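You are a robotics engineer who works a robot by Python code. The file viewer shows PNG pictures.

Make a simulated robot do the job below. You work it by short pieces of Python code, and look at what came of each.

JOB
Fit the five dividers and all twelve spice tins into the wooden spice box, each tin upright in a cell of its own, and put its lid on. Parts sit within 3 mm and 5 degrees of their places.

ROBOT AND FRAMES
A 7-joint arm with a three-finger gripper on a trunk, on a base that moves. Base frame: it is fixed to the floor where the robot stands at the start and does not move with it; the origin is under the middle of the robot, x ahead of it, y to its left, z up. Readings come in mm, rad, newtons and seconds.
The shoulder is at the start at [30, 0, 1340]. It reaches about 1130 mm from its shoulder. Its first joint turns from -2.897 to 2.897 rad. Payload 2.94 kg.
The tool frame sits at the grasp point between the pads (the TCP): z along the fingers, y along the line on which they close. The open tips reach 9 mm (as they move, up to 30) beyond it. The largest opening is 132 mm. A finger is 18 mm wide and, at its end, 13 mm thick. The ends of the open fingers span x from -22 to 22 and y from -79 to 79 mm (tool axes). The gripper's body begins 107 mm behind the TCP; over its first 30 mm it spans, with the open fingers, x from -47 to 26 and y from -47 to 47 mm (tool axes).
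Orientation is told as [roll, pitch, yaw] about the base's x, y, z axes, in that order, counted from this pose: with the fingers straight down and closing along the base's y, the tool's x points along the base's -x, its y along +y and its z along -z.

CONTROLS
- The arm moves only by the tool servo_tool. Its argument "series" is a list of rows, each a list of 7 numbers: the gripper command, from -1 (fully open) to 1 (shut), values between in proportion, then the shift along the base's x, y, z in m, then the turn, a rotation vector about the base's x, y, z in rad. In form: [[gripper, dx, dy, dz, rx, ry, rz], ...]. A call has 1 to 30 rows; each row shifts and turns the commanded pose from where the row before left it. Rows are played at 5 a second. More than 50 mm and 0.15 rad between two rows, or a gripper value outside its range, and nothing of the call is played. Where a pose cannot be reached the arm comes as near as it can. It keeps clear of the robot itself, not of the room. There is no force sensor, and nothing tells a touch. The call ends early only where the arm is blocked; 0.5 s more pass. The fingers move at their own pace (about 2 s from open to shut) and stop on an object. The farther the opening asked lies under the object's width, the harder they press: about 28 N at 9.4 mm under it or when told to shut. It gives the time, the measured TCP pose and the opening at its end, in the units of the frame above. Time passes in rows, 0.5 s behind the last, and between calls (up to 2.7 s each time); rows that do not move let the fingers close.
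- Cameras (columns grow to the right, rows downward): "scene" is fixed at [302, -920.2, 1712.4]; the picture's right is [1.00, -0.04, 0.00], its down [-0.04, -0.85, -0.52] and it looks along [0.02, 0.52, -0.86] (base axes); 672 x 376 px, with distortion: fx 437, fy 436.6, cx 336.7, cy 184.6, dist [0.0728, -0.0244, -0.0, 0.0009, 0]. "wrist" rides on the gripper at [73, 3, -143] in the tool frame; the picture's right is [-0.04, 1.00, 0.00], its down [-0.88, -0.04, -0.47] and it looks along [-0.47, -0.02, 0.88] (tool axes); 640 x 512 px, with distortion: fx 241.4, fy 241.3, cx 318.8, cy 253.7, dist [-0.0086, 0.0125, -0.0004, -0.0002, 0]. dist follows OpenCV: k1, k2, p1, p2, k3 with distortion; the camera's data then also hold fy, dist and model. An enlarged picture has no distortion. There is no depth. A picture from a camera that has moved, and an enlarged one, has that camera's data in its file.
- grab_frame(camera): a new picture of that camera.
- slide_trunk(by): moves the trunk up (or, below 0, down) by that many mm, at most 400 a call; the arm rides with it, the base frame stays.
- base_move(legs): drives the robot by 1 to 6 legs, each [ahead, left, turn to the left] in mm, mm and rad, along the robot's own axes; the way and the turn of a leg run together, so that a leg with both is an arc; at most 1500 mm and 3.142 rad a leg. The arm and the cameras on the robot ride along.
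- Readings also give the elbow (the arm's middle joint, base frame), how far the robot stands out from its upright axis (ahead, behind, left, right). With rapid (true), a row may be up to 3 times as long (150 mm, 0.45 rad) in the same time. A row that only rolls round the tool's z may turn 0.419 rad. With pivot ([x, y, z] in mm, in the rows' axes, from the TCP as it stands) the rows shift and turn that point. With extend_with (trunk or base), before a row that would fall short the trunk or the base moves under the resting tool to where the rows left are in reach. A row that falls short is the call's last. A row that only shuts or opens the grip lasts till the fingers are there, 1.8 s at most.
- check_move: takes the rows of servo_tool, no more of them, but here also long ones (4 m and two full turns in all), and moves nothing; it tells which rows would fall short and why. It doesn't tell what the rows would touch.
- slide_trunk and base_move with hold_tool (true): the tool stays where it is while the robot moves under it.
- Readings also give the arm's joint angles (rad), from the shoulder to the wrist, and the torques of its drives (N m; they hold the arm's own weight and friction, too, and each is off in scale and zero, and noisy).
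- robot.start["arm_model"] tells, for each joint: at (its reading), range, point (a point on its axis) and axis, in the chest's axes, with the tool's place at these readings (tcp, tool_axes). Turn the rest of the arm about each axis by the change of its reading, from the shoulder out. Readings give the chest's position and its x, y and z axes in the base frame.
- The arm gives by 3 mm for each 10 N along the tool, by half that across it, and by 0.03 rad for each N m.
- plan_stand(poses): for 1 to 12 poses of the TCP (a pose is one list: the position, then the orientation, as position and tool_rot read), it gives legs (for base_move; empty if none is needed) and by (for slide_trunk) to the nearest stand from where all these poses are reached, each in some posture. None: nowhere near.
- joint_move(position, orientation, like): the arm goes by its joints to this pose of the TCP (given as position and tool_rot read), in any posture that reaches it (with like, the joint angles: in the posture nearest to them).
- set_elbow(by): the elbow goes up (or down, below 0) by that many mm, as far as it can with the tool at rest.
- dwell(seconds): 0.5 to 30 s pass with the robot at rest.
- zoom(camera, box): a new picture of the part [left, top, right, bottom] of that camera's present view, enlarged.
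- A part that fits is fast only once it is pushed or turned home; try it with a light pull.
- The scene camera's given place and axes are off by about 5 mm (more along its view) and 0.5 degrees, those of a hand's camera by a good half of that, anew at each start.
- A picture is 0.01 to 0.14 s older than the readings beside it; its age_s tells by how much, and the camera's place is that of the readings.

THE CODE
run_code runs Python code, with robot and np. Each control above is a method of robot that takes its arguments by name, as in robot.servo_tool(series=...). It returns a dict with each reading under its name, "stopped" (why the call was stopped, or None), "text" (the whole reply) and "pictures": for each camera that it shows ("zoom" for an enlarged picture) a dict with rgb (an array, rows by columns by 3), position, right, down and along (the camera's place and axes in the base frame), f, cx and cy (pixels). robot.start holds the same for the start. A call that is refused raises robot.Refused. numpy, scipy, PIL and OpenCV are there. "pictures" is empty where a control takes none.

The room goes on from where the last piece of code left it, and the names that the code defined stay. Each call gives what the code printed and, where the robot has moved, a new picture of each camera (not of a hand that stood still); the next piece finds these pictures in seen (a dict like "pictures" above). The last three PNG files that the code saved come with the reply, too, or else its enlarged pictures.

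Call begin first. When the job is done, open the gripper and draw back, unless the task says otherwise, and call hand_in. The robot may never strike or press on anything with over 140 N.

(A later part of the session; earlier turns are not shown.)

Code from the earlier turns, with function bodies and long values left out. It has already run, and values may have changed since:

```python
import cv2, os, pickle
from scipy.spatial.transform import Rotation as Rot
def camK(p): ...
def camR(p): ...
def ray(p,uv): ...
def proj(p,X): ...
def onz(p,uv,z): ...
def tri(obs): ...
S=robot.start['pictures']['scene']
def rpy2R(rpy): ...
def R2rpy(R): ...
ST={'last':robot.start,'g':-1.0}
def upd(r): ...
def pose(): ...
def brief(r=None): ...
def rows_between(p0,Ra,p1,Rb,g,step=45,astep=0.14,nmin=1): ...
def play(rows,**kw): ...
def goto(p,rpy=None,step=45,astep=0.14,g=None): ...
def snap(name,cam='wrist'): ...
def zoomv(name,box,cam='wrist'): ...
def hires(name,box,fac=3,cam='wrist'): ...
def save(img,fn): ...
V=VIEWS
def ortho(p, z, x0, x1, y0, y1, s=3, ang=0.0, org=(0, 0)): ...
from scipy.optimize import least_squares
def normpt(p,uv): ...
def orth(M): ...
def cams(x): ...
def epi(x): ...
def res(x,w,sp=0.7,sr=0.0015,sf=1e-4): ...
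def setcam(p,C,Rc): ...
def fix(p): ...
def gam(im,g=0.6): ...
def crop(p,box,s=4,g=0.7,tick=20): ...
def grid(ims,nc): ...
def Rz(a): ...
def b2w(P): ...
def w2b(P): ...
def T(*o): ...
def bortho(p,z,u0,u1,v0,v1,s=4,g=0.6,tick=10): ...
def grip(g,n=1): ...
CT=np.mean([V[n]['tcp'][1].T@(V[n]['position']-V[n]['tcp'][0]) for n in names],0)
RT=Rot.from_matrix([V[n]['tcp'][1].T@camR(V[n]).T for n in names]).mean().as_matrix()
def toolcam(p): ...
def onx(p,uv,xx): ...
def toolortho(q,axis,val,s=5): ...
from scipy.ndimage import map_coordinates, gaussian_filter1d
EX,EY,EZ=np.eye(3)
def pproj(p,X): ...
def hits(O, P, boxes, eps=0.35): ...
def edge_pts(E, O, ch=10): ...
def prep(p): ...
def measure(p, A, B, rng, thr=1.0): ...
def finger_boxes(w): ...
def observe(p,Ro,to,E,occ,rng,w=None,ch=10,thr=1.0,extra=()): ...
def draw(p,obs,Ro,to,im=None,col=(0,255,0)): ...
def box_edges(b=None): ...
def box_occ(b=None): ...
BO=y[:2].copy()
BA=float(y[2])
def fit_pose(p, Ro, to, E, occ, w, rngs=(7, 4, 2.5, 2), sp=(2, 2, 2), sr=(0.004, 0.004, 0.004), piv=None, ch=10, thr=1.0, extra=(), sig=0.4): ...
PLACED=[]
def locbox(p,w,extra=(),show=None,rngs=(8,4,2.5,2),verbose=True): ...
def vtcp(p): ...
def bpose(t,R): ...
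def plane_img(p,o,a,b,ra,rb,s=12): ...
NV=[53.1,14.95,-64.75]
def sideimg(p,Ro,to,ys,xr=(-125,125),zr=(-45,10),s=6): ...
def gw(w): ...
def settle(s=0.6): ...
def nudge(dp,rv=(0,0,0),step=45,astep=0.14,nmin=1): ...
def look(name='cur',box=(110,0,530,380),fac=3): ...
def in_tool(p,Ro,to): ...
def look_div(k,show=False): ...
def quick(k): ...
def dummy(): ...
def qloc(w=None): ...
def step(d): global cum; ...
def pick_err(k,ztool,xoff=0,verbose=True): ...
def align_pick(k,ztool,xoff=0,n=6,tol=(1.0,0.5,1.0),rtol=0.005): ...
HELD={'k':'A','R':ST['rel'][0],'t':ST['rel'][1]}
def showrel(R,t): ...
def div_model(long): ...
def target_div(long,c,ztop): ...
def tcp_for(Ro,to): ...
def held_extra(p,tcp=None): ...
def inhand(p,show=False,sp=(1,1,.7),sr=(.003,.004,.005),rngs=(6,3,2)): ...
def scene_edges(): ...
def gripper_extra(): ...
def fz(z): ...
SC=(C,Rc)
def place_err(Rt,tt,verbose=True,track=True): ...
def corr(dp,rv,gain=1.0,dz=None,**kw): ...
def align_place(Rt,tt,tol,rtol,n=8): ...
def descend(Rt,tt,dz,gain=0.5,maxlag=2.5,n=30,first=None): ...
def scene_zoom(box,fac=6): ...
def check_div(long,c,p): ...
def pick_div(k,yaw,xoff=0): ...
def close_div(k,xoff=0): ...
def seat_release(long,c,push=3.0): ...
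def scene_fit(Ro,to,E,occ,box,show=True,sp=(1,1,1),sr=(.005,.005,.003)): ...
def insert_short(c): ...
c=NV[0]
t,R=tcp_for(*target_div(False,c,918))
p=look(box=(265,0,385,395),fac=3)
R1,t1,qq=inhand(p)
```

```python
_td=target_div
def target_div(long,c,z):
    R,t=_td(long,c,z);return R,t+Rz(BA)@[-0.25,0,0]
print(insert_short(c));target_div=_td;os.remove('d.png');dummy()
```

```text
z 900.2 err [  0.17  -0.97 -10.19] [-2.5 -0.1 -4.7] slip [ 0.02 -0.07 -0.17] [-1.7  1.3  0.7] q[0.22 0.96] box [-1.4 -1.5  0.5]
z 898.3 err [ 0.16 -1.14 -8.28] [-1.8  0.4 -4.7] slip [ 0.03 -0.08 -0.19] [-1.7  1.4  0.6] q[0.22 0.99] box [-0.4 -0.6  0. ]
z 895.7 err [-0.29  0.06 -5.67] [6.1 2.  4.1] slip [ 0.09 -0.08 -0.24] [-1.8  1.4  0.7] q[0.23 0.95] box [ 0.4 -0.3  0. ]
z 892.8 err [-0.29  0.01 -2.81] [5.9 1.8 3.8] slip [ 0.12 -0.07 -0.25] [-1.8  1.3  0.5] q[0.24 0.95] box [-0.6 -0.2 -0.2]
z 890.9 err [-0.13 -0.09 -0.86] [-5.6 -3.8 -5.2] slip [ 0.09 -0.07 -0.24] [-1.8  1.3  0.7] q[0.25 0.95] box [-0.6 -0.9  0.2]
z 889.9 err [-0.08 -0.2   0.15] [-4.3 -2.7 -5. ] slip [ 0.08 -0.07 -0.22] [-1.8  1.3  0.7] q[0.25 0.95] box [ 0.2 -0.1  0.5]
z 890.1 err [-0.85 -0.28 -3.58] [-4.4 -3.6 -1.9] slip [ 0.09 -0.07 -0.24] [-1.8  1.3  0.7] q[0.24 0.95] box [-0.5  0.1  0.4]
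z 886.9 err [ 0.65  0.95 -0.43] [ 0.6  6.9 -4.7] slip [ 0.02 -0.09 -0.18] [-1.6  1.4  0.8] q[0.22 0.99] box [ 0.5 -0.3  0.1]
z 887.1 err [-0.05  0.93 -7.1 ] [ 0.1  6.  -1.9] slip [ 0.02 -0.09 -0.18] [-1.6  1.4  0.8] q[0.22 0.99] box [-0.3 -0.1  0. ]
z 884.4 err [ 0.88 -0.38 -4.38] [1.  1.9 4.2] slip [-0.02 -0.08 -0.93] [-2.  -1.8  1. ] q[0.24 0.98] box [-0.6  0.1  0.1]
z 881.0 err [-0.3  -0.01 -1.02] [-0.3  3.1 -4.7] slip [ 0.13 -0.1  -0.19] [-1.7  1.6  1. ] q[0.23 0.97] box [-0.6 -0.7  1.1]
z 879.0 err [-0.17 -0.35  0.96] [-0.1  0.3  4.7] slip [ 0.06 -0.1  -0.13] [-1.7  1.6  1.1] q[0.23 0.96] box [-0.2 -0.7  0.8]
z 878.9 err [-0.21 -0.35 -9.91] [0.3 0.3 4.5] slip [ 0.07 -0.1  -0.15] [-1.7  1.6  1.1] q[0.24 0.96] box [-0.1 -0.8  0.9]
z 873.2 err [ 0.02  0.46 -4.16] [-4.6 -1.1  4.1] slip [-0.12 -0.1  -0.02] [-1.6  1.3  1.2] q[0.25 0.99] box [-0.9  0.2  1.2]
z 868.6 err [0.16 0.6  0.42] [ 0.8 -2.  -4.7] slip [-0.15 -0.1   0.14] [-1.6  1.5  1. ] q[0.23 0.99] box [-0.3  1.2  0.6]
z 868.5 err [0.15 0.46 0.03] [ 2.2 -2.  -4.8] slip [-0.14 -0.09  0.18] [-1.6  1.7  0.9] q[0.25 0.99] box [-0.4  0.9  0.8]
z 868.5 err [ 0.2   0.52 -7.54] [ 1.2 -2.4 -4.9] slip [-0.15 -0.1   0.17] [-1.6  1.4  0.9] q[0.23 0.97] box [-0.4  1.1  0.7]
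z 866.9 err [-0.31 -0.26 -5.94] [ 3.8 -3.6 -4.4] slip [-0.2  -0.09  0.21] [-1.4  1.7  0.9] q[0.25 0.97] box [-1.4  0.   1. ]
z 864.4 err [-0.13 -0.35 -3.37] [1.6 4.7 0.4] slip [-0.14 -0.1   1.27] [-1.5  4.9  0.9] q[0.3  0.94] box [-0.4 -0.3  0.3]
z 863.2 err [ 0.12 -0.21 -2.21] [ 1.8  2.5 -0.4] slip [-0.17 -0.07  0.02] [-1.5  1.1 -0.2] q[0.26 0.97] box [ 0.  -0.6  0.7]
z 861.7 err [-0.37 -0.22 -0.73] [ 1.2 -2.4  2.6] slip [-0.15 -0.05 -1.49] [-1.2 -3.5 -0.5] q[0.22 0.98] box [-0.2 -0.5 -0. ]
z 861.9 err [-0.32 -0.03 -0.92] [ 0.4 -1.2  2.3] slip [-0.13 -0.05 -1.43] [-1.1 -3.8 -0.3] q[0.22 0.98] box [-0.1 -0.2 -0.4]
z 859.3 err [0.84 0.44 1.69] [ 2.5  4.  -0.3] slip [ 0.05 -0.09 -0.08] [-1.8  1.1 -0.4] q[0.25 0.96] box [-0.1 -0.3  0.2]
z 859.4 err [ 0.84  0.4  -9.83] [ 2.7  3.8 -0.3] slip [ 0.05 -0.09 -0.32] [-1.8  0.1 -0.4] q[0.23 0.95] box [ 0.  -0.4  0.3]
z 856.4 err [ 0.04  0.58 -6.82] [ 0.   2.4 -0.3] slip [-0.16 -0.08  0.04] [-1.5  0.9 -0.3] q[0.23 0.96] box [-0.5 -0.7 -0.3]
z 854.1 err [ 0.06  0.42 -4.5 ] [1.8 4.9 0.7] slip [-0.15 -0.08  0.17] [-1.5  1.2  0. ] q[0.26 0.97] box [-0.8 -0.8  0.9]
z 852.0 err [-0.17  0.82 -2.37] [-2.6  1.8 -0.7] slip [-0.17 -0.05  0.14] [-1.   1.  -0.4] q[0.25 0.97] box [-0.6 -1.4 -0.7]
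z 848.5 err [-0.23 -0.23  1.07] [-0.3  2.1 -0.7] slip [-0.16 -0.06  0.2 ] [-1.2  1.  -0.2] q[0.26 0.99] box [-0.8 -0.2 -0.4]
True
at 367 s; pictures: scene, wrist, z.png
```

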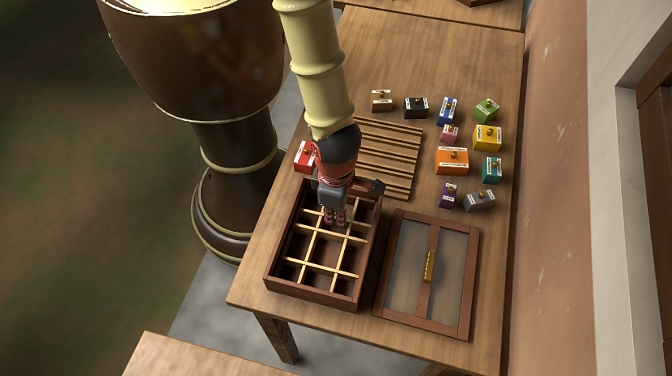

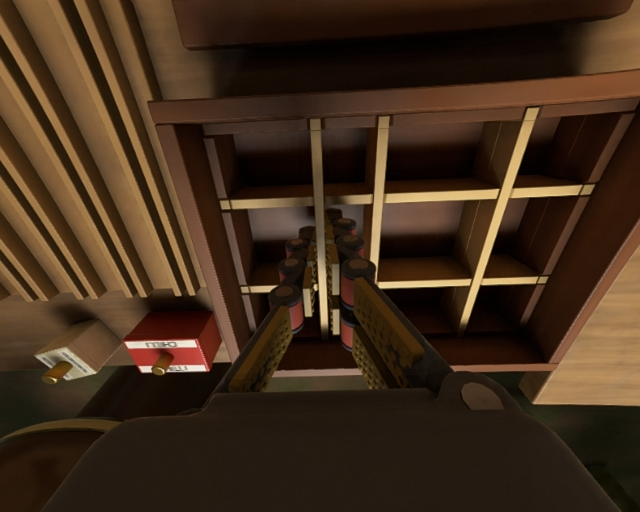

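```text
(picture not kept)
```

```python
seat_release(False,NV[0],2.5)
goto(b2w([20,50,1000]),[0,0,BA-np.pi/2])
goto(b2w([60,20,1000]),[0,0,BA]);
p=look('grid',box=(110,0,520,300),fac=3);locbox(p,17)
save(bortho(p,848.5,-100,100,-130,130,4,g=0.7),'c.png')
goto(b2w([100,300,1010]),[0,0,BA]);ps=scene_zoom([258,170,392,315]);save(gam(ps['rgb'],.8),'d.png')
```

```text
z 848.5 err [ 0.02 -0.21 -0.03] [-0.8  1.7 -0.7] slip [-0.17 -0.06  0.2 ] [-1.1  1.  -0.3] q[0.26 0.99] box [-0.8 -0.1 -0.4]
[0.15, -35.19, -14.19, -8.51, -0.01, -0.27, -0.14]
z 848.5 err [-0.   -0.24 -0.01] [-0.3  1.4 -0.4] slip [-0.17 -0.06  0.18] [-1.1  1.  -0.2] q[0.26 0.99] box [-0.9 -0.3 -0.3]
loc: dC [0.937 0.862 0.214] dr(mrad) [-0.777 -0.306 -1.678] q [  0.11   0.93 131.  ]
at 382 s; pictures: scene, wrist, c.png, d.png
```

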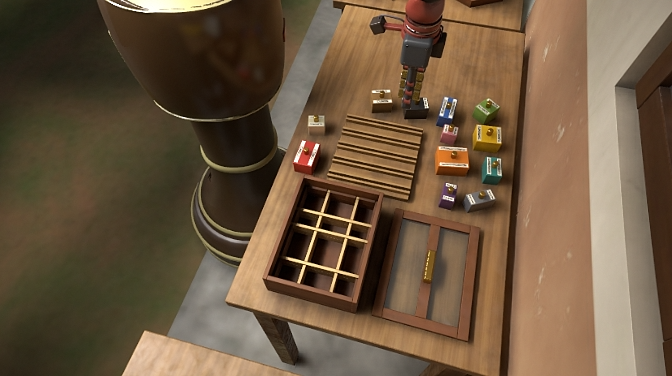

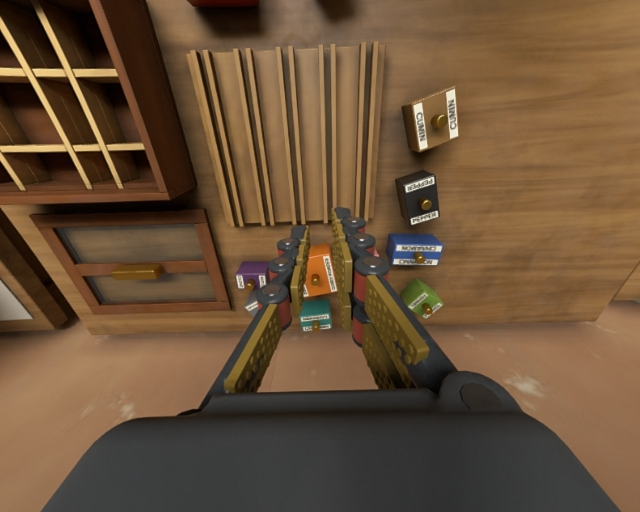

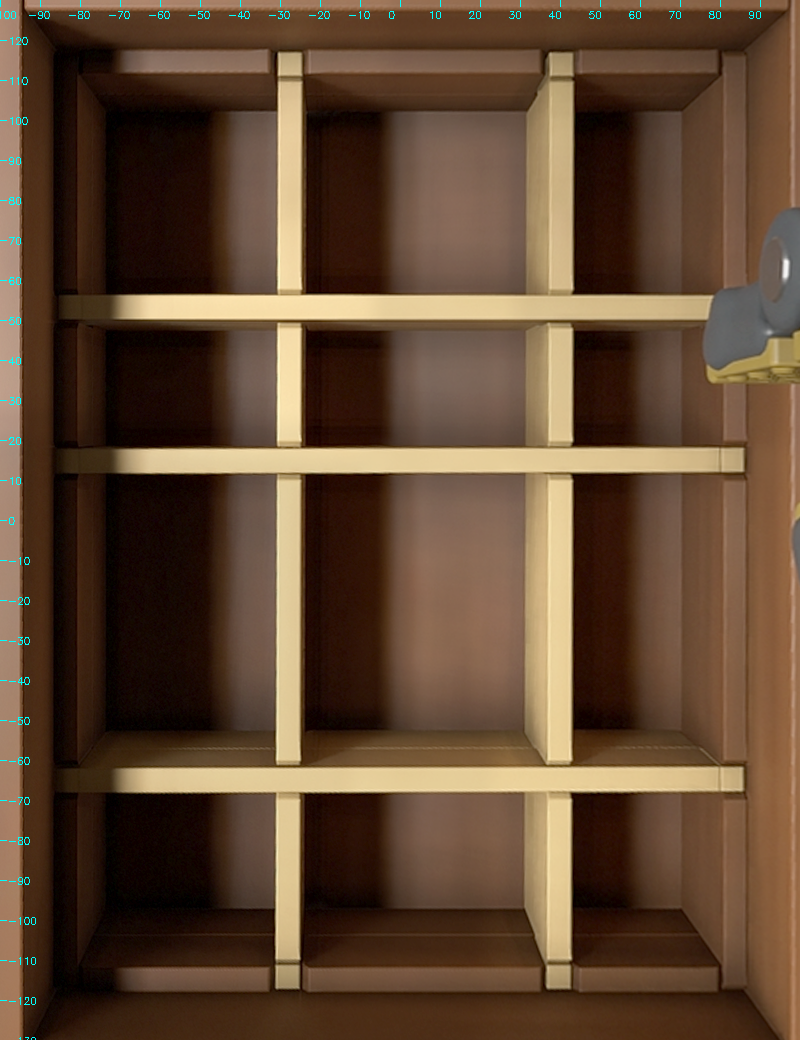

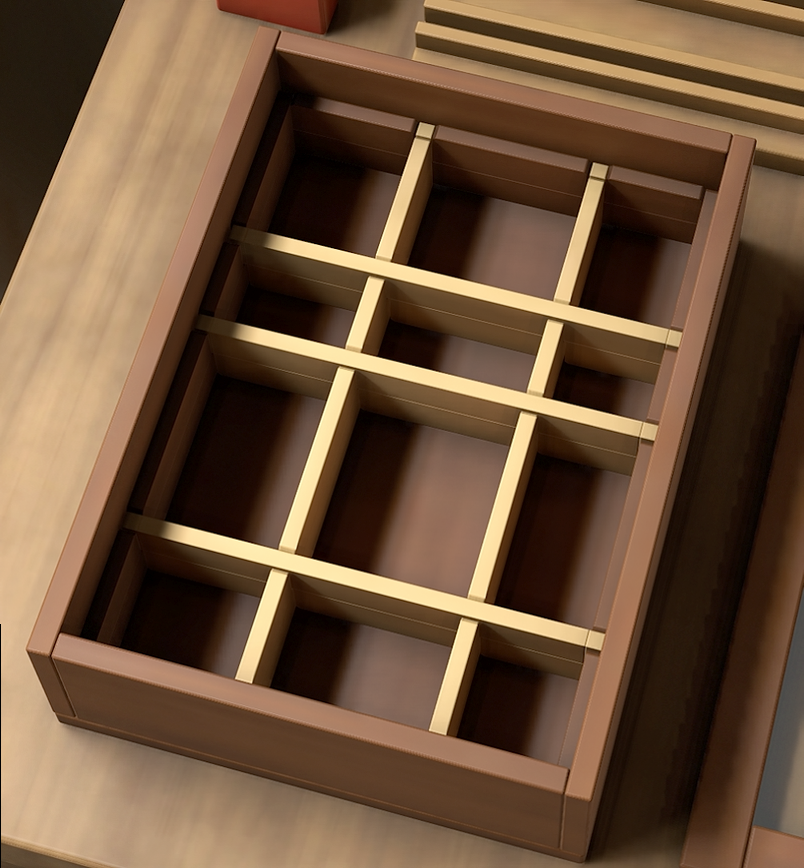

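```python
CU=[-55.8,6.1,61.9];CV=[84.1,34.2,-24.8,-89.8];SU=[47,59,35];SV=[53,29,71,41]
# name: (u,v,angle of x axis,col,row,label long axis)
TI={'cinnamon':(200.6,441.2,-3.3,2,2,'y'),'nutmeg':(216.5,370,-2.5,2,1,'y'),'fennel':(297.6,469.5,52,0,3,'y'),'turmeric':(307.7,380.7,6,1,0,'y'),
'curry':(233,289.5,100.5,1,2,'y'),'cardamom':(328.5,286.5,6,2,0,'y'),'clove':(238.3,189.7,87.5,0,1,'y'),'mustard':(307.3,195,30.5,1,1,'y'),
'cumin':(26.3,435,108,0,0,'y'),'pepper':(119,435.3,16.5,1,3,'y'),'fenugreek':(-117,311.5,105,2,3,'y'),'chilli':(-110.5,208,-1,0,2,'y')}
TP={};TM={}
def tin_model(m,full=True):
    a,b,H,ins,r=m['a'],m['b'],m['H'],m['ins'],m['r'];E=[];zl=m['zl']
    for s in(1,-1):
        E.append(([s*a,-b+2.5,0],[s*a,b-2.5,0],s*EX,EZ,r,'s'))
        E.append(([-a+2.5,s*b,0],[a-2.5,s*b,0],s*EY,EZ,r,'s'))
        E.append(([s*m['lo'],-m['ll']+1,zl],[s*m['lo'],m['ll']-1,zl],EZ,EZ,0,'c'))
        E.append(([s*m['li'],-m['ll']+1,zl],[s*m['li'],m['ll']-1,zl],EZ,EZ,0,'c'))
        for s2 in(1,-1):E.append(([s*(m['li']+.7),s2*m['ll'],zl],[s*(m['lo']-.7),s2*m['ll'],zl],EZ,EZ,0,'c'))
    if full:
        A,B=a-ins,b-ins
        for s in(1,-1):
            E.append(([s*A,-B+2.5,-H],[s*A,B-2.5,-H],s*EX,-EZ,r,'s'))
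            E.append(([-A+2.5,s*B,-H],[A-2.5,s*B,-H],s*EY,-EZ,r,'s'))
            for s2 in(1,-1):E.append(([s*A,s2*B,-H+2.5],[s*A,s2*B,-11],s*EX,s2*EY,r,'s'))
    occ=[([-a+ins+r*.4,-b+ins+r*.4,-H+r*.4],[a-ins-r*.4,b-ins-r*.4,-r*.4]),([-7.3,-7.3,0],[7.3,7.3,17])]
    return E,occ
ims=[]
for k,(u,v,an,ci,ri,la) in TI.items():
    m=dict(a=SU[ci]/2,b=SV[ri]/2,H=38.,ins=.4,r=1.0,zl=0.4);m.update(lo=m['a']-2.2,li=m['a']-11.6,ll=m['b']-2.2)
    Ro=Rz(BA+np.radians(an));to=b2w([u,v,840.3]);vs=['v0','v1','v2','v3','v4','v6','v7','v8']
    for rng in(4,2.5,1.7,1.7):
        E,occ=tin_model(m,False);OB={n:observe(V[n],Ro,to,E,occ,rng,132,ch=6,thr=3) for n in vs}
        def rs(z):
            R=Ro@Rz(z[3]);t=to+Ro@z[:3];out=[]
            for n,(X,uv,nr,ID) in OB.items():
                X=X.copy();j=ID%6;sx,sy=np.sign(X[:,0]),np.sign(X[:,1])
                X[:,0]+=sx*((j==0)*z[4]+(j==2)*z[6]+(j==3)*z[7]);X[:,1]+=sy*((j==1)*z[5]+(j>=4)*z[8])
                out.append(((pproj(V[n],X@R.T+t)-uv)*nr).sum(1))
            return np.r_[np.concatenate(out),z[:3]*.2,z[4:]*.2]
        sol=least_squares(rs,np.zeros(9),loss='cauchy',f_scale=0.4,x_scale=[1,1,1,.02,1,1,1,1,1]);z=sol.x
        to=to+Ro@z[:3];Ro=Ro@Rz(z[3])
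        for kk,d in zip(('a','b','lo','li','ll'),z[4:]):m[kk]+=d
    TP[k]=(Ro,to);TM[k]=m
    print(k,np.round(w2b(to),1),round(np.degrees(np.arctan2(Ro[1,0],Ro[0,0])-BA),1),np.round([2*m['a'],2*m['b'],m['a']-m['lo'],m['lo']-m['li'],m['b']-m['ll']],2),round(np.median(np.abs(sol.fun)),2),len(sol.fun))
save(grid([sideimg(V['v4'],TP['turmeric'][0]@Rz(np.pi/2),TP['turmeric'][1],29.5,(-45,45),(-45,25),8),sideimg(V['v0'],TP['fenugreek'][0]@Rz(np.pi/2),TP['fenugreek'][1],17.5,(-45,45),(-45,25),8),sideimg(V['v4'],TP['turmeric'][0]@Rz(np.pi/2),TP['turmeric'][1],0,(-45,45),(-45,25),8),sideimg(V['v0'],TP['fenugreek'][0]@Rz(np.pi/2),TP['fenugreek'][1],0,(-45,45),(-45,25),8)],2),'c.png')
```

```text
cinnamon [200.8 441.3 840.4] -3.4 [34.03 71.65  1.69  9.21  2.8 ] 0.09 206
nutmeg [216.1 369.8 840.1] -3.0 [35.87 29.78  1.9  10.13  2.85] 0.08 97
fennel [296.8 469.3 840.4] 52.1 [47.55 41.94  2.73  9.09  2.93] 0.05 76
turmeric [307.5 380.5 840.2] 6.0 [59.09 53.76  2.45  9.12  2.79] 0.06 162
curry [233.  289.4 840.2] 100.4 [56.46 71.69  0.16  9.19  2.78] 0.06 332
cardamom [328.5 286.2 840.2] 6.1 [33.2  53.65  0.53  9.16  2.77] 0.06 150
clove [238.1 188.8 840.1] 87.7 [45.15 29.86  0.46  9.15  2.83] 0.1 113
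mustard [307.7 194.2 839.9] 30.1 [57.09 29.93  0.46  9.2   2.87] 0.19 109
cumin [ 26.2 435.  840.4] 107.9 [47.37 52.25  2.38  9.09  2.1 ] 0.1 158
pepper [119.2 435.2 840.3] 16.9 [58.46 41.53  1.17  9.18  2.69] 0.13 212
fenugreek [-117.2  311.9  840.5] 104.9 [35.44 41.71  1.71  9.04  2.89] 0.09 103
chilli [-110.2  208.3  840.4] -0.8 [46.28 70.6   1.84  9.17  1.66] 0.11 145
at 382 s; pictures: c.png
```

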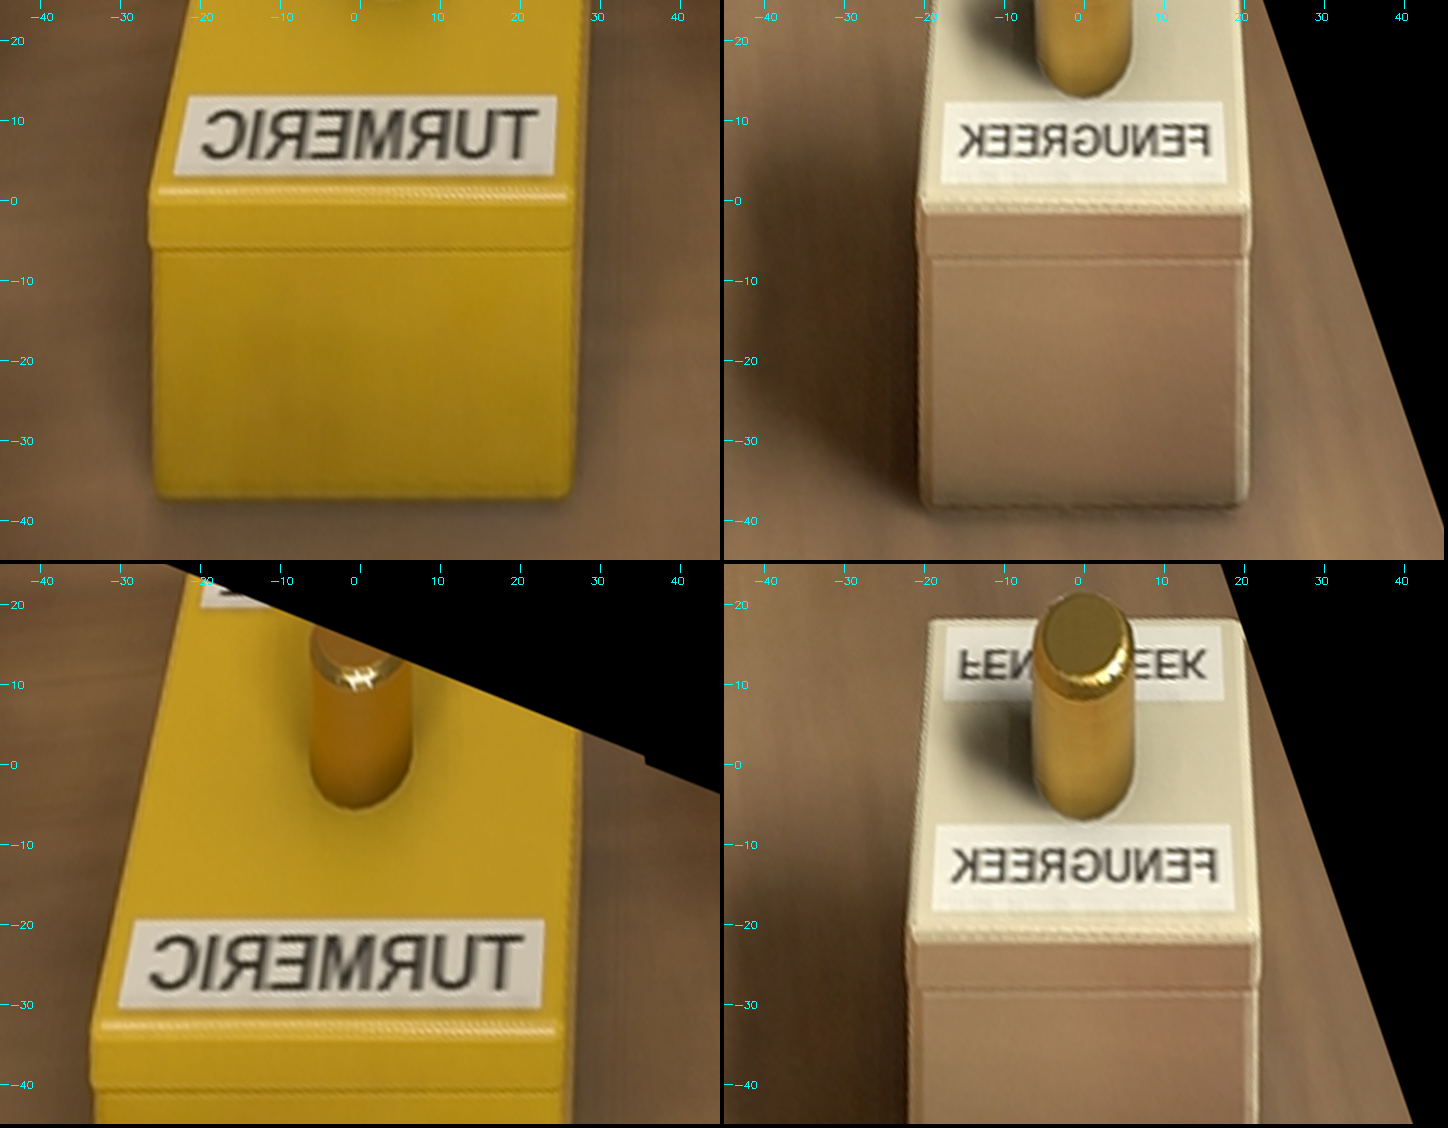

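```python
def measure(p,A,B,rng,thr=1.0,pol=None):
    im=prep(p);d=B-A;ln=np.linalg.norm(d,axis=1,keepdims=True);d=d/np.maximum(ln,1e-6);nr=np.c_[-d[:,1],d[:,0]]
    s=np.arange(-rng-2,rng+2.01,0.5);a=np.linspace(0,1,12)
    G=A[:,None,None]+(B-A)[:,None,None]*a[None,:,None,None]+nr[:,None,None]*s[None,None,:,None]
    n=len(A);G=G.reshape(n*12,len(s),2).astype(np.float32)
    pr=cv2.remap(im,G[...,0],G[...,1],cv2.INTER_LINEAR,borderMode=cv2.BORDER_REPLICATE).reshape(n,12,len(s),3).mean(1)
    gd=gaussian_filter1d(pr,1.6,axis=1,order=1);g=np.linalg.norm(gd,axis=2)*2
    if pol is not None:
        sg=np.sign((pol*nr).sum(1));g=np.where((sg!=0)[:,None],np.maximum(0,sg[:,None]*gd.sum(2))*1.15,g)
    off=np.zeros(n);st=np.zeros(n)
    for i in range(n):
        gi=g[i];pk=np.where((gi[1:-1]>gi[:-2])&(gi[1:-1]>=gi[2:]))[0]+1;pk=pk[np.abs(s[pk])<=rng]
        if not len(pk):continue
        j=pk[np.argmax(gi[pk]*np.exp(-0.5*(s[pk]/(0.8*rng))**2))]
        den=gi[j-1]-2*gi[j]+gi[j+1];off[i]=s[j]+0.25*(gi[j-1]-gi[j+1])/den;st[i]=gi[j]
    h,w=im.shape[:2];mid=(A+B)/2
    ok=(st>thr)&(np.minimum(A,B).min(1)>6)&(np.maximum(A,B)[:,0]<w-6)&(np.maximum(A,B)[:,1]<h-6)
    return mid+nr*off[:,None],nr,ok,st
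def observe(p,Ro,to,E,occ,rng,w=None,ch=10,thr=1.0,extra=()):
    O=Ro.T@(p['position']-to);m,sh,d,L,ID=edge_pts([e[:6] for e in E],O,ch)
    PV=np.array([e[6] if len(e)>6 else np.zeros(3) for e in E],float)
    vis=np.ones(len(m),bool)
    for e in(-.5,0,.5):
        q=m+d*L[:,None]*e;vis&=~hits(O,q,occ);Xw=q@Ro.T+to
        if w is not None:
            Xt=(Xw-p['position'])@camR(p).T@RT.T+CT;vis&=~hits(CT,Xt,finger_boxes(w),-0.3)
        for Re,te,be in extra: vis&=~hits(Re.T@(p['position']-te),(Xw-te)@Re,be,-0.8)
        vis&=(Xw-p['position'])@p['along']>20
    sh,d,L,ID=sh[vis],d[vis],L[vis],ID[vis]
    if len(sh)==0: return np.zeros((0,3)),np.zeros((0,2)),np.zeros((0,2)),np.zeros(0,int)
    A=pproj(p,(sh-d*L[:,None]*.45)@Ro.T+to);B=pproj(p,(sh+d*L[:,None]*.45)@Ro.T+to);c=pproj(p,sh@Ro.T+to)
    pol=pproj(p,(sh+PV[ID])@Ro.T+to)-c
    uv,nr,ok,st=measure(p,A,B,rng,thr,pol)
    uv=c+nr*(((uv-c)*nr).sum(1))[:,None]
    return sh[ok],uv[ok],nr[ok],ID[ok]
def tin_model(m,level=2):
    a,b,H,ins,r=m['a'],m['b'],m['H'],m['ins'],m['r'];E=[];zl=m['zl']
    for s in(1,-1):
        E.append(([s*m['lo'],-m['ll']+1,zl],[s*m['lo'],m['ll']-1,zl],EZ,EZ,0,'c',-s*EX))
        E.append(([s*m['li'],-m['ll']+1,zl],[s*m['li'],m['ll']-1,zl],EZ,EZ,0,'c',s*EX))
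        for s2 in(1,-1):E.append(([s*(m['li']+.7),s2*m['ll'],zl],[s*(m['lo']-.7),s2*m['ll'],zl],EZ,EZ,0,'c',-s2*EY))
    if level>=1:
        A,B=a-ins,b-ins
        for s in(1,-1):
            E.append(([s*a,-b+2.5,0],[s*a,b-2.5,0],s*EX,EZ,r,'s'))
            E.append(([-a+2.5,s*b,0],[a-2.5,s*b,0],s*EY,EZ,r,'s'))
            E.append(([s*A,-B+2.5,-H],[s*A,B-2.5,-H],s*EX,-EZ,r,'s'))
            E.append(([-A+2.5,s*B,-H],[A-2.5,s*B,-H],s*EY,-EZ,r,'s'))
            for s2 in(1,-1):E.append(([s*A,s2*B,-H+2.5],[s*A,s2*B,-11],s*EX,s2*EY,r,'s'))
    occ=[([-a+ins+r*.4,-b+ins+r*.4,-H+r*.4],[a-ins-r*.4,b-ins-r*.4,-r*.4]),([-7.3,-7.3,0],[7.3,7.3,17])]
    return E,occ
ims=[]
for k,(u,v,an,ci,ri,la) in TI.items():
    m=dict(a=SU[ci]/2+.3,b=SV[ri]/2+.3,H=38.,ins=.5,r=1.2,zl=0.4);m.update(lo=m['a']-2.,li=m['a']-11.2,ll=m['b']-2.8)
    Ro,to=TP[k];vs=['v0','v1','v2','v3','v4','v6','v7','v8']
    for rng in(4,2.5,1.7):
        E,occ=tin_model(m,0);OB={n:observe(V[n],Ro,to,E,occ,rng,132,ch=5,thr=2) for n in vs}
        def rs(z):
            R=Ro@Rz(z[3]);t=to+Ro@z[:3];out=[]
            for n,(X,uv,nr,ID) in OB.items():
                X=X.copy();j=ID%4;sx,sy=np.sign(X[:,0]),np.sign(X[:,1])
                X[:,0]+=sx*((j==0)*z[4]+(j==1)*z[5]);X[:,1]+=sy*((j>=2)*z[6])
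                out.append(((pproj(V[n],X@R.T+t)-uv)*nr).sum(1))
            return np.r_[np.concatenate(out),z[:3]*.2,z[4:]*.2]
        sol=least_squares(rs,np.zeros(7),loss='cauchy',f_scale=0.4,x_scale=[1,1,1,.02,1,1,1]);z=sol.x
        to=to+Ro@z[:3];Ro=Ro@Rz(z[3])
        for kk,d in zip(('lo','li','ll'),z[4:]):m[kk]+=d
    TP[k]=(Ro,to);TM[k]=m
    print(k,np.round(w2b(to),1),round(np.degrees(np.arctan2(Ro[1,0],Ro[0,0])-BA),1),np.round([m['a']-m['lo'],m['lo']-m['li'],m['b']-m['ll']],2),round(np.median(np.abs(sol.fun)),2),len(sol.fun))
for n in('v3',):
    im=gam(V[n]['rgb'],.7).copy()
    for k in TI:
        ob=observe(V[n],*TP[k],*tin_model(TM[k]),2,132,ch=5,thr=0.3)
        if len(ob[0]):im=draw(V[n],ob,*TP[k],im)
    save(cv2.resize(im[0:900,330:1150],None,fx=1.6,fy=1.6,interpolation=cv2.INTER_CUBIC),'c.png')
os.remove('d.png')
```

```text
cinnamon [200.  441.4 840.3] -3.4 [1.75 9.14 2.77] 0.08 244
nutmeg [216.2 369.8 840.2] -3.0 [1.76 9.44 2.76] 0.03 66
fennel [297.4 470.1 840.4] 52.2 [1.76 9.09 2.76] 0.04 66
turmeric [308.4 380.6 840.2] 5.9 [1.73 9.15 2.74] 0.1 144
curry [233.  289.4 840.2] 100.5 [1.74 9.17 2.75] 0.03 266
cardamom [328.5 286.2 840.2] 6.1 [1.74 9.15 2.75] 0.04 145
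clove [238.2 188.7 840. ] 87.7 [1.69 9.15 2.7 ] 0.1 95
mustard [307.6 194.2 839.9] 30.1 [1.71 9.17 2.7 ] 0.11 76
cumin [ 26.  435.7 840.4] 107.8 [1.78 9.09 2.78] 0.05 153
pepper [119.2 435.2 840.4] 16.8 [1.74 9.18 2.74] 0.11 174
fenugreek [-117.1  311.9  840.5] 104.9 [1.81 9.02 2.85] 0.1 93
chilli [-111.   208.8  840.5] -0.8 [1.75 9.17 2.75] 0.1 173
at 382 s; pictures: c.png
```

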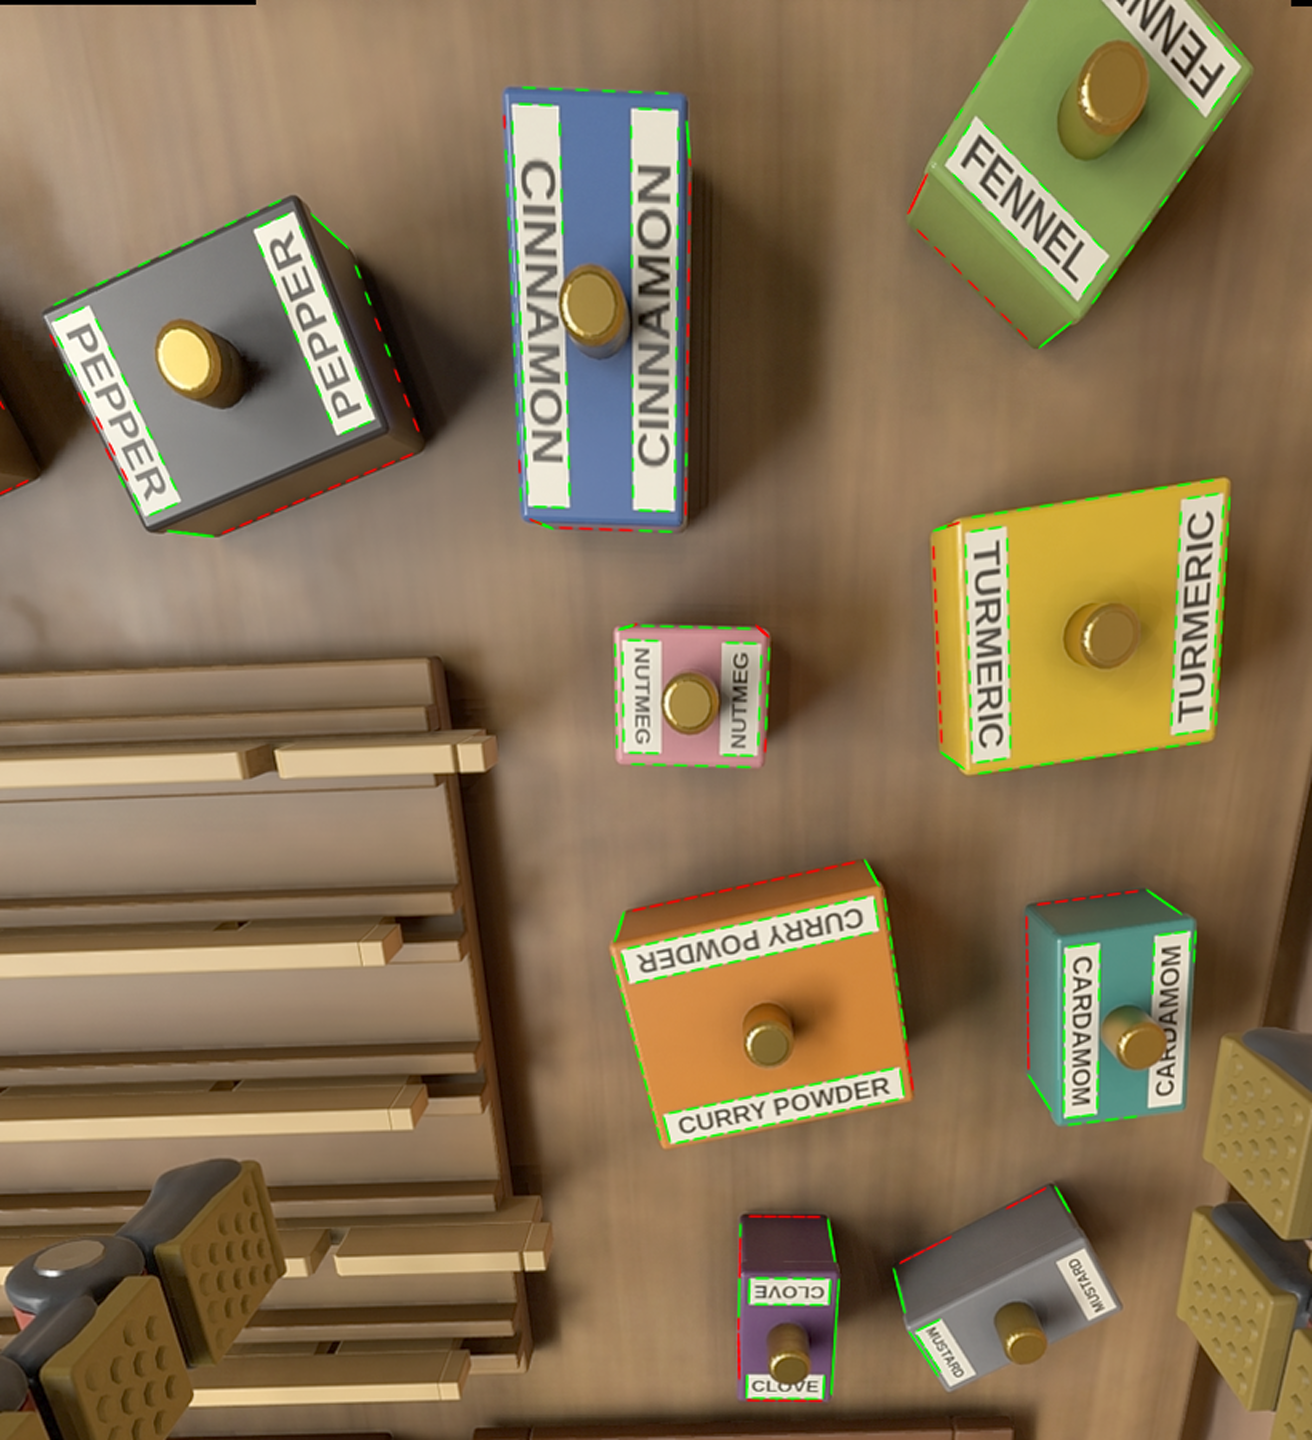

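```python
for k,m in TM.items(): m.update(lo=m['a']-1.75,li=m['a']-10.9,ll=m['b']-2.75)
OBS=[]
for k in TI:
    m=dict(TM[k],r=0.6,H=38.5);E,occ=tin_model(m)
    for n in['v0','v1','v2','v3','v4','v8']:
        X,uv,nr,ID=observe(V[n],*TP[k],E,occ,2.5,132,ch=5,thr=1.5);ok=ID>=8
        if ok.sum():OBS.append((k,n,X[ok],uv[ok],nr[ok],ID[ok]))
def rs(z):
    out=[]
    for k,n,X,uv,nr,ID in OBS:
        m=dict(TM[k],H=z[0],ins=z[1],r=z[2]);m['a']+=z[3];m['b']+=z[3];Ro,to=TP[k];E,_=tin_model(m)
        mm,sh,d,L,I2=edge_pts([e[:6] for e in E],Ro.T@(V[n]['position']-to),1000);D={i:(s,dd) for i,s,dd in zip(I2,sh,d)}
        Y=np.array([D[i][0]+D[i][1]*((x-D[i][0])@D[i][1]) if i in D else x for i,x in zip(ID,X)])
        out.append(((pproj(V[n],Y@Ro.T+to)-uv)*nr).sum(1))
    return np.concatenate(out)
sol=least_squares(rs,[38.5,.5,.6,0],loss='cauchy',f_scale=0.4);print(sol.x,np.median(np.abs(sol.fun)),len(sol.fun))
dummy()
```

```text
[39.586  0.374  1.625  0.156] 0.22402621899636044 1948
at 382 s; pictures: z.png
```

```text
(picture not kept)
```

```python
for k,m in TM.items(): m.update(H=39.6,ins=.37,r=1.6);m['a']+=.15;m['b']+=.15
Sx=dict(S);setcam(Sx,*SC)
for uv in[(587,20),(590,150),(597,330),(615,80)]:
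    v=ray(Sx,uv)@Rz(BA);o=w2b(Sx['position']);print(uv,o+v*(402-o[0])/v[0])
ZG=32.
def fit_tin(p,k,Ro,to,w,sp,sr,rng0=(9,5)):
    R1,t1,ob,q=fit_pose(p,Ro,to,*tin_model(TM[k],0),w,rngs=rng0,sp=sp,sr=sr,ch=3.5,thr=2)
    dR=Ro.T@R1
    R1,t1,ob,q=fit_pose(p,R1,t1,*tin_model(TM[k],2),w,rngs=(3,2,2),sp=sp,sr=sr,ch=3.5,thr=1.2)
    return R1,t1,ob,q
def tin_err(k,ztool,show=False):
    settle(0.5);p=fix(zoomv('q',[200,120,440,312]));Ro,to=TP[k]
    R1,t1,ob,q=fit_tin(p,k,Ro,to,ST['last']['width']+1,(1.5,1.5,.8),(.003,.003,.004),(12,6))
    if show:save(draw(p,ob,R1,t1),'c.png')
    t,R=vtcp(p);yaw=np.arctan2(R1[1,0],R1[0,0])
    Rg=max([rpy2R([0,0,yaw+j*np.pi/2]) for j in range(4)],key=lambda M:M[:,0]@R[:,0])
    dp=t1+[0,0,ztool]-t;rv=Rot.from_matrix(Rg@R.T).as_rotvec();ST['rel']=(R.T@R1,R.T@(t1-t))
    print('err(tool)',np.round(dp@R,2),np.round(rv@R*1000,1),np.round(q,2));return dp,rv,q
def approach_tin(k,ang):
    Ro,to=TP[k];yaw=BA+np.radians(ang)
    goto(to+[0,0,130],[0,0,yaw],g=gw(25));goto(to+[0,0,60],[0,0,yaw])
    dp,rv,q=tin_err(k,55);assert np.abs(dp[:2]).max()<6 and q[1]>0.7
    nudge(dp+[0,0,-55+ZG+2],rv,step=12)
    for i in range(6):
        dp,rv,q=tin_err(k,ZG,True)
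        if (np.abs(dp@pose()[1])<(.7,.8,1.)).all() and np.abs(rv).max()<0.009:break
        if i<5:nudge(dp*.7,rv*.7)
approach_tin('pepper',16.8)
```

```text
(587, 20) [ 402.     457.803 1127.934]
(590, 150) [ 402.     134.522 1129.619]
(597, 330) [ 402.    -153.092 1128.728]
(615, 80) [ 402.     210.223 1207.841]
err(tool) [ 1.83 -0.45  3.38] [10.4 -3.5 -2. ] [ 0.08  0.95 82.  ]
err(tool) [-0.76 -0.11  5.14] [-6.4  1.2 -1.7] [ 0.07  1.   73.  ]
err(tool) [-0.79  0.29  0.94] [ 1.4  2.4 -1.8] [ 0.06  0.99 71.  ]
err(tool) [-0.68  0.71  0.22] [ 3.1  1.9 -1.3] [ 0.05  0.99 71.  ]
at 389 s; pictures: scene, wrist, c.png
```

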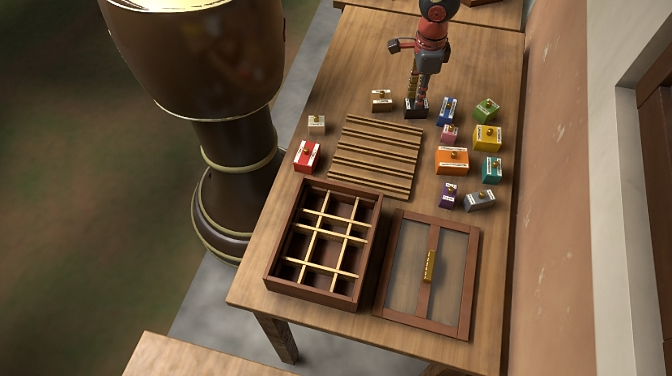

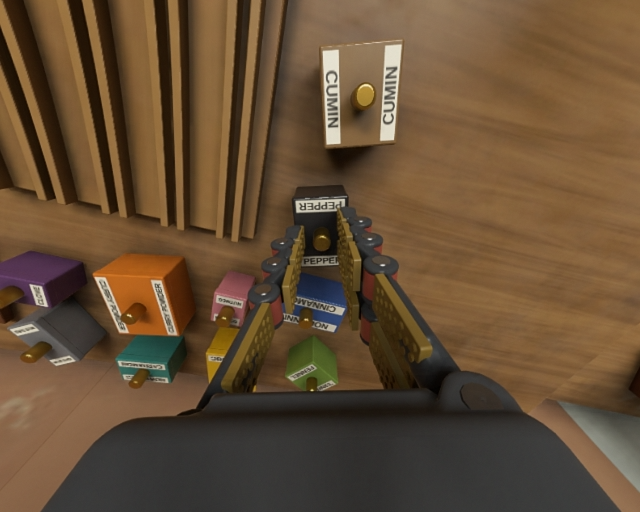

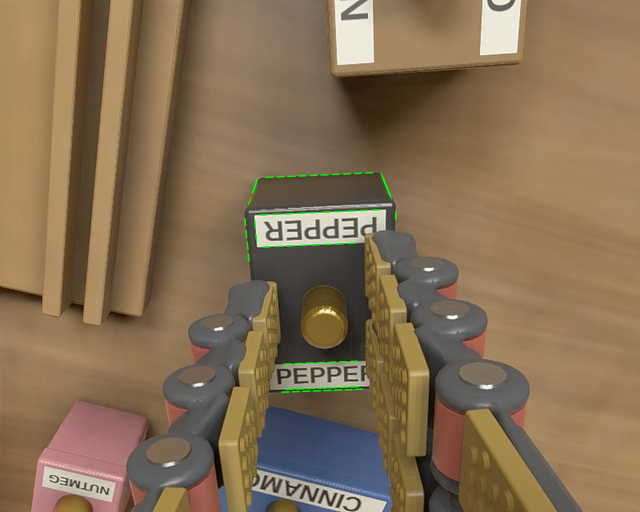

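```python
def inhand_tin(p,show=False,rng0=(7,4)):
    q=toolcam(p)
    R1,t1,ob,qq=fit_tin(q,HELD['k'],HELD['R'],HELD['t'],ST['last']['width']+3,(1.5,1.5,1.),(.02,.02,.04),rng0)
    if show: save(draw(q,ob,R1,t1),'c.png')
    return R1,t1,qq
def relstr(R,t):
    F=max([np.diag([1,-1,-1.])@Rz(j*np.pi/2) for j in range(4)],key=lambda M:np.trace(M.T@R))
    return np.round(t,2),np.round(Rot.from_matrix(R@F.T).as_rotvec()*1000,1)
def look_held(show=True):
    settle(0.5);p=fix(zoomv('q',[240,160,400,288]));R1,t1,qq=inhand_tin(p,show,(14,7))
    print('held',relstr(R1,t1),np.round(qq,2),'w',ST['last']['width']);HELD['R'],HELD['t']=R1,t1;return qq
def close_tin(k):
    HELD.clear();m=TM[k]
    HELD.update(k=k,R=ST['rel'][0],t=ST['rel'][1],fn=inhand_tin,occ=[([-m['a'],-m['b'],-m['H']],[m['a'],m['b'],0])])
    grip(gw(17),2);grip(gw(10),2);grip(1.0,3);look_held()
    nudge([0,0,12],step=6);nudge([0,0,88],step=25);return look_held()
close_tin('pepper')
```

```text
held (array([-0.15,  0.84, 32.53]), array([  3.3,  -1. , -21.6])) [ 0.08  0.95 58.  ] w 10.9
held (array([-0.11,  0.86, 32.37]), array([  1.9,  -1.9, -21.9])) [ 0.12  1.   58.  ] w 10.9
at 396 s; pictures: scene, wrist, c.png
```

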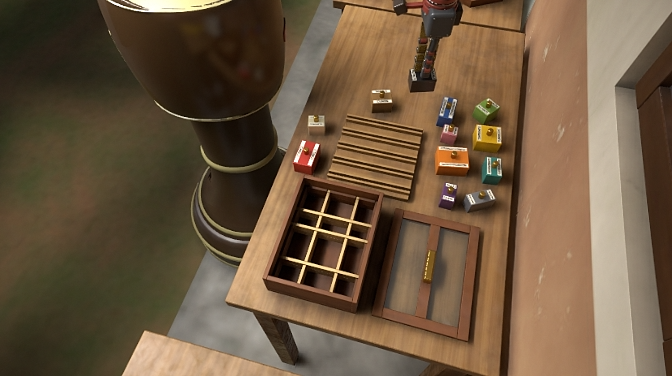

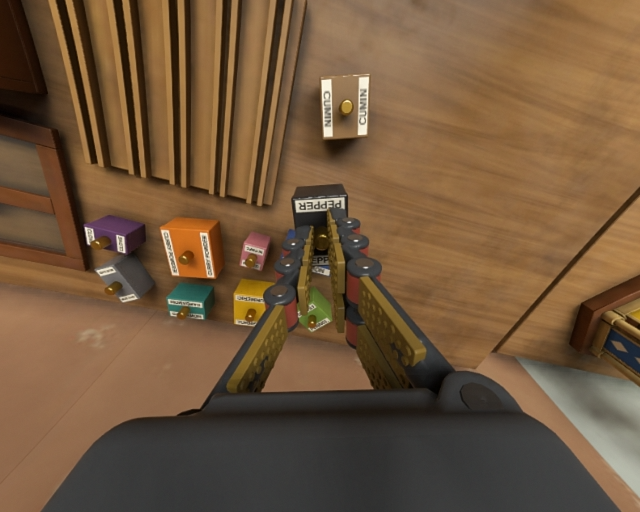

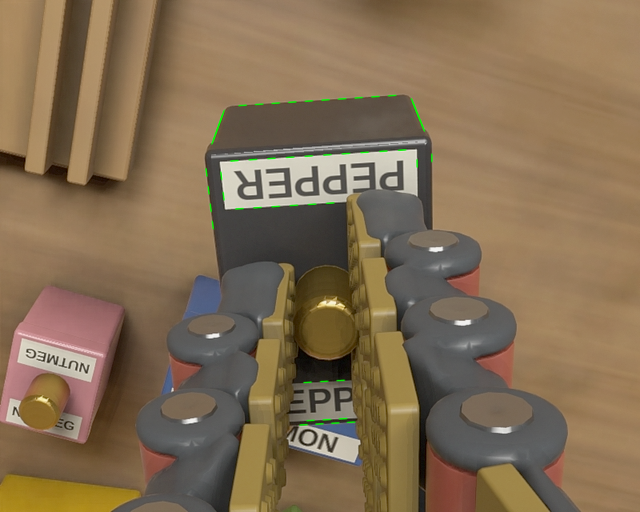

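```python
_be=box_edges
GU=[-27.8,40.05];GV=[53.3,15.1,-64.7];ZD=848.5
def grid_edges(GU,GV):
    E=[];bu=[-80.8]+[q for u in GU for q in(u-3,u+3)]+[80.8];bv=[-111]+[q for v in sorted(GV) for q in(v-3,v+3)]+[111]
    for u in GU:
        for s in(1,-1):
            for i in range(0,8,2):E.append(([u+3*s,bv[i]+3,ZD],[u+3*s,bv[i+1]-3,ZD],s*EX,EZ,.3,'s'))
    for v in GV:
        for s in(1,-1):
            for i in range(0,6,2):E.append(([bu[i]+3,v+3*s,ZD],[bu[i+1]-3,v+3*s,ZD],s*EY,EZ,.3,'s'))
    return E
PLACED[:]=[([u-3,-117,812],[u+3,117,ZD]) for u in GU]+[([-86,v-3,812],[86,v+3,ZD]) for v in GV]
p=V['grid'];Rb=Rz(BA);tb=np.r_[BO,0]
X,uv,nr,ID=observe(p,Rb,tb,grid_edges(GU,GV),box_occ()+PLACED,3,17)
Xm=w2b(onz(p,uv,ZD));d=Xm-X
for j,u in enumerate(GU):
    s=(ID>=8*j)&(ID<8*j+8);print('u',u,np.round(np.polyfit(X[s,1]/100,d[s,0],1),2),s.sum())
for j,v in enumerate(GV):
    s=(ID>=16+6*j)&(ID<22+6*j);print('v',v,np.round(np.polyfit(X[s,0]/100,d[s,1],1),2),s.sum())
def box_edges(b=None): return _be(b)+grid_edges(GU,GV)
def target_tin(k,z):
    ci,ri=TI[k][3:5];return Rz(BA+HELD.get('flip',0)*np.pi),b2w([CU[ci],CV[ri],z])
def carry_tin(k,yaw=0.):
    HELD['flip']=0;t,R=tcp_for(*target_tin(k,945))
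    if R[:,0]@rpy2R([0,0,BA+yaw])[:,0]<0:HELD['flip']=1;t,R=tcp_for(*target_tin(k,945))
    goto(t,R,step=35,astep=0.1)
    t,R=tcp_for(*target_tin(k,925));goto(t,R);look_held()
    dp,rv=place_err(*target_tin(k,895));assert np.abs(dp[:2]).max()<5
    corr(dp,rv,1.0,dz=0)
    return dp
carry_tin('pepper');brief();print(align_place(*target_tin('pepper',922),(0.8,0.8,2),(.012,.012,.012),n=3))
```

```text
u -27.8 [ 0.29 -0.12] 19
u 40.05 [ 0.27 -0.02] 19
v 53.3 [-0.1   0.07] 12
v 15.1 [ 0.23 -0.2 ] 13
v -64.7 [ 0.23 -0.24] 13
held (array([-0.01,  0.85, 32.08]), array([ -1.7,   0.8, -23.4])) [ 0.13  0.98 58.  ] w 10.9
z 925.5 err [ -1.27  -2.88 -30.46] [-12.5  -8.1  -7. ] slip [ 0.11 -0.03 -0.11] [-9.7  3.3 -3.4] q[0.08 0.89] box [-1.2 -2.6  1. ]
t 402.6 pos [267.7, -610.4, 959.0] rot [-0.011, -0.011, -0.335] w 10.9 stop None q [1.199, 0.696, 0.581, 1.239, 0.002, 0.606, -0.866]
z 925.6 err [ 0.25 -1.09 -3.65] [17.1  4.6  6.1] slip [ 0.08 -0.1   0.02] [9.5 2.9 1.2] q[0.06 0.91] box [-0.6 -1.2  1.6]
z 922.0 err [-0.08 -0.04 -0.01] [ 2.2 -0.  -2.4] slip [ 0.08 -0.13 -0.01] [8.  2.8 1.1] q[0.07 0.93] box [-0.1 -0.6  0.8]
True
at 404 s; pictures: scene, wrist, c.png
```

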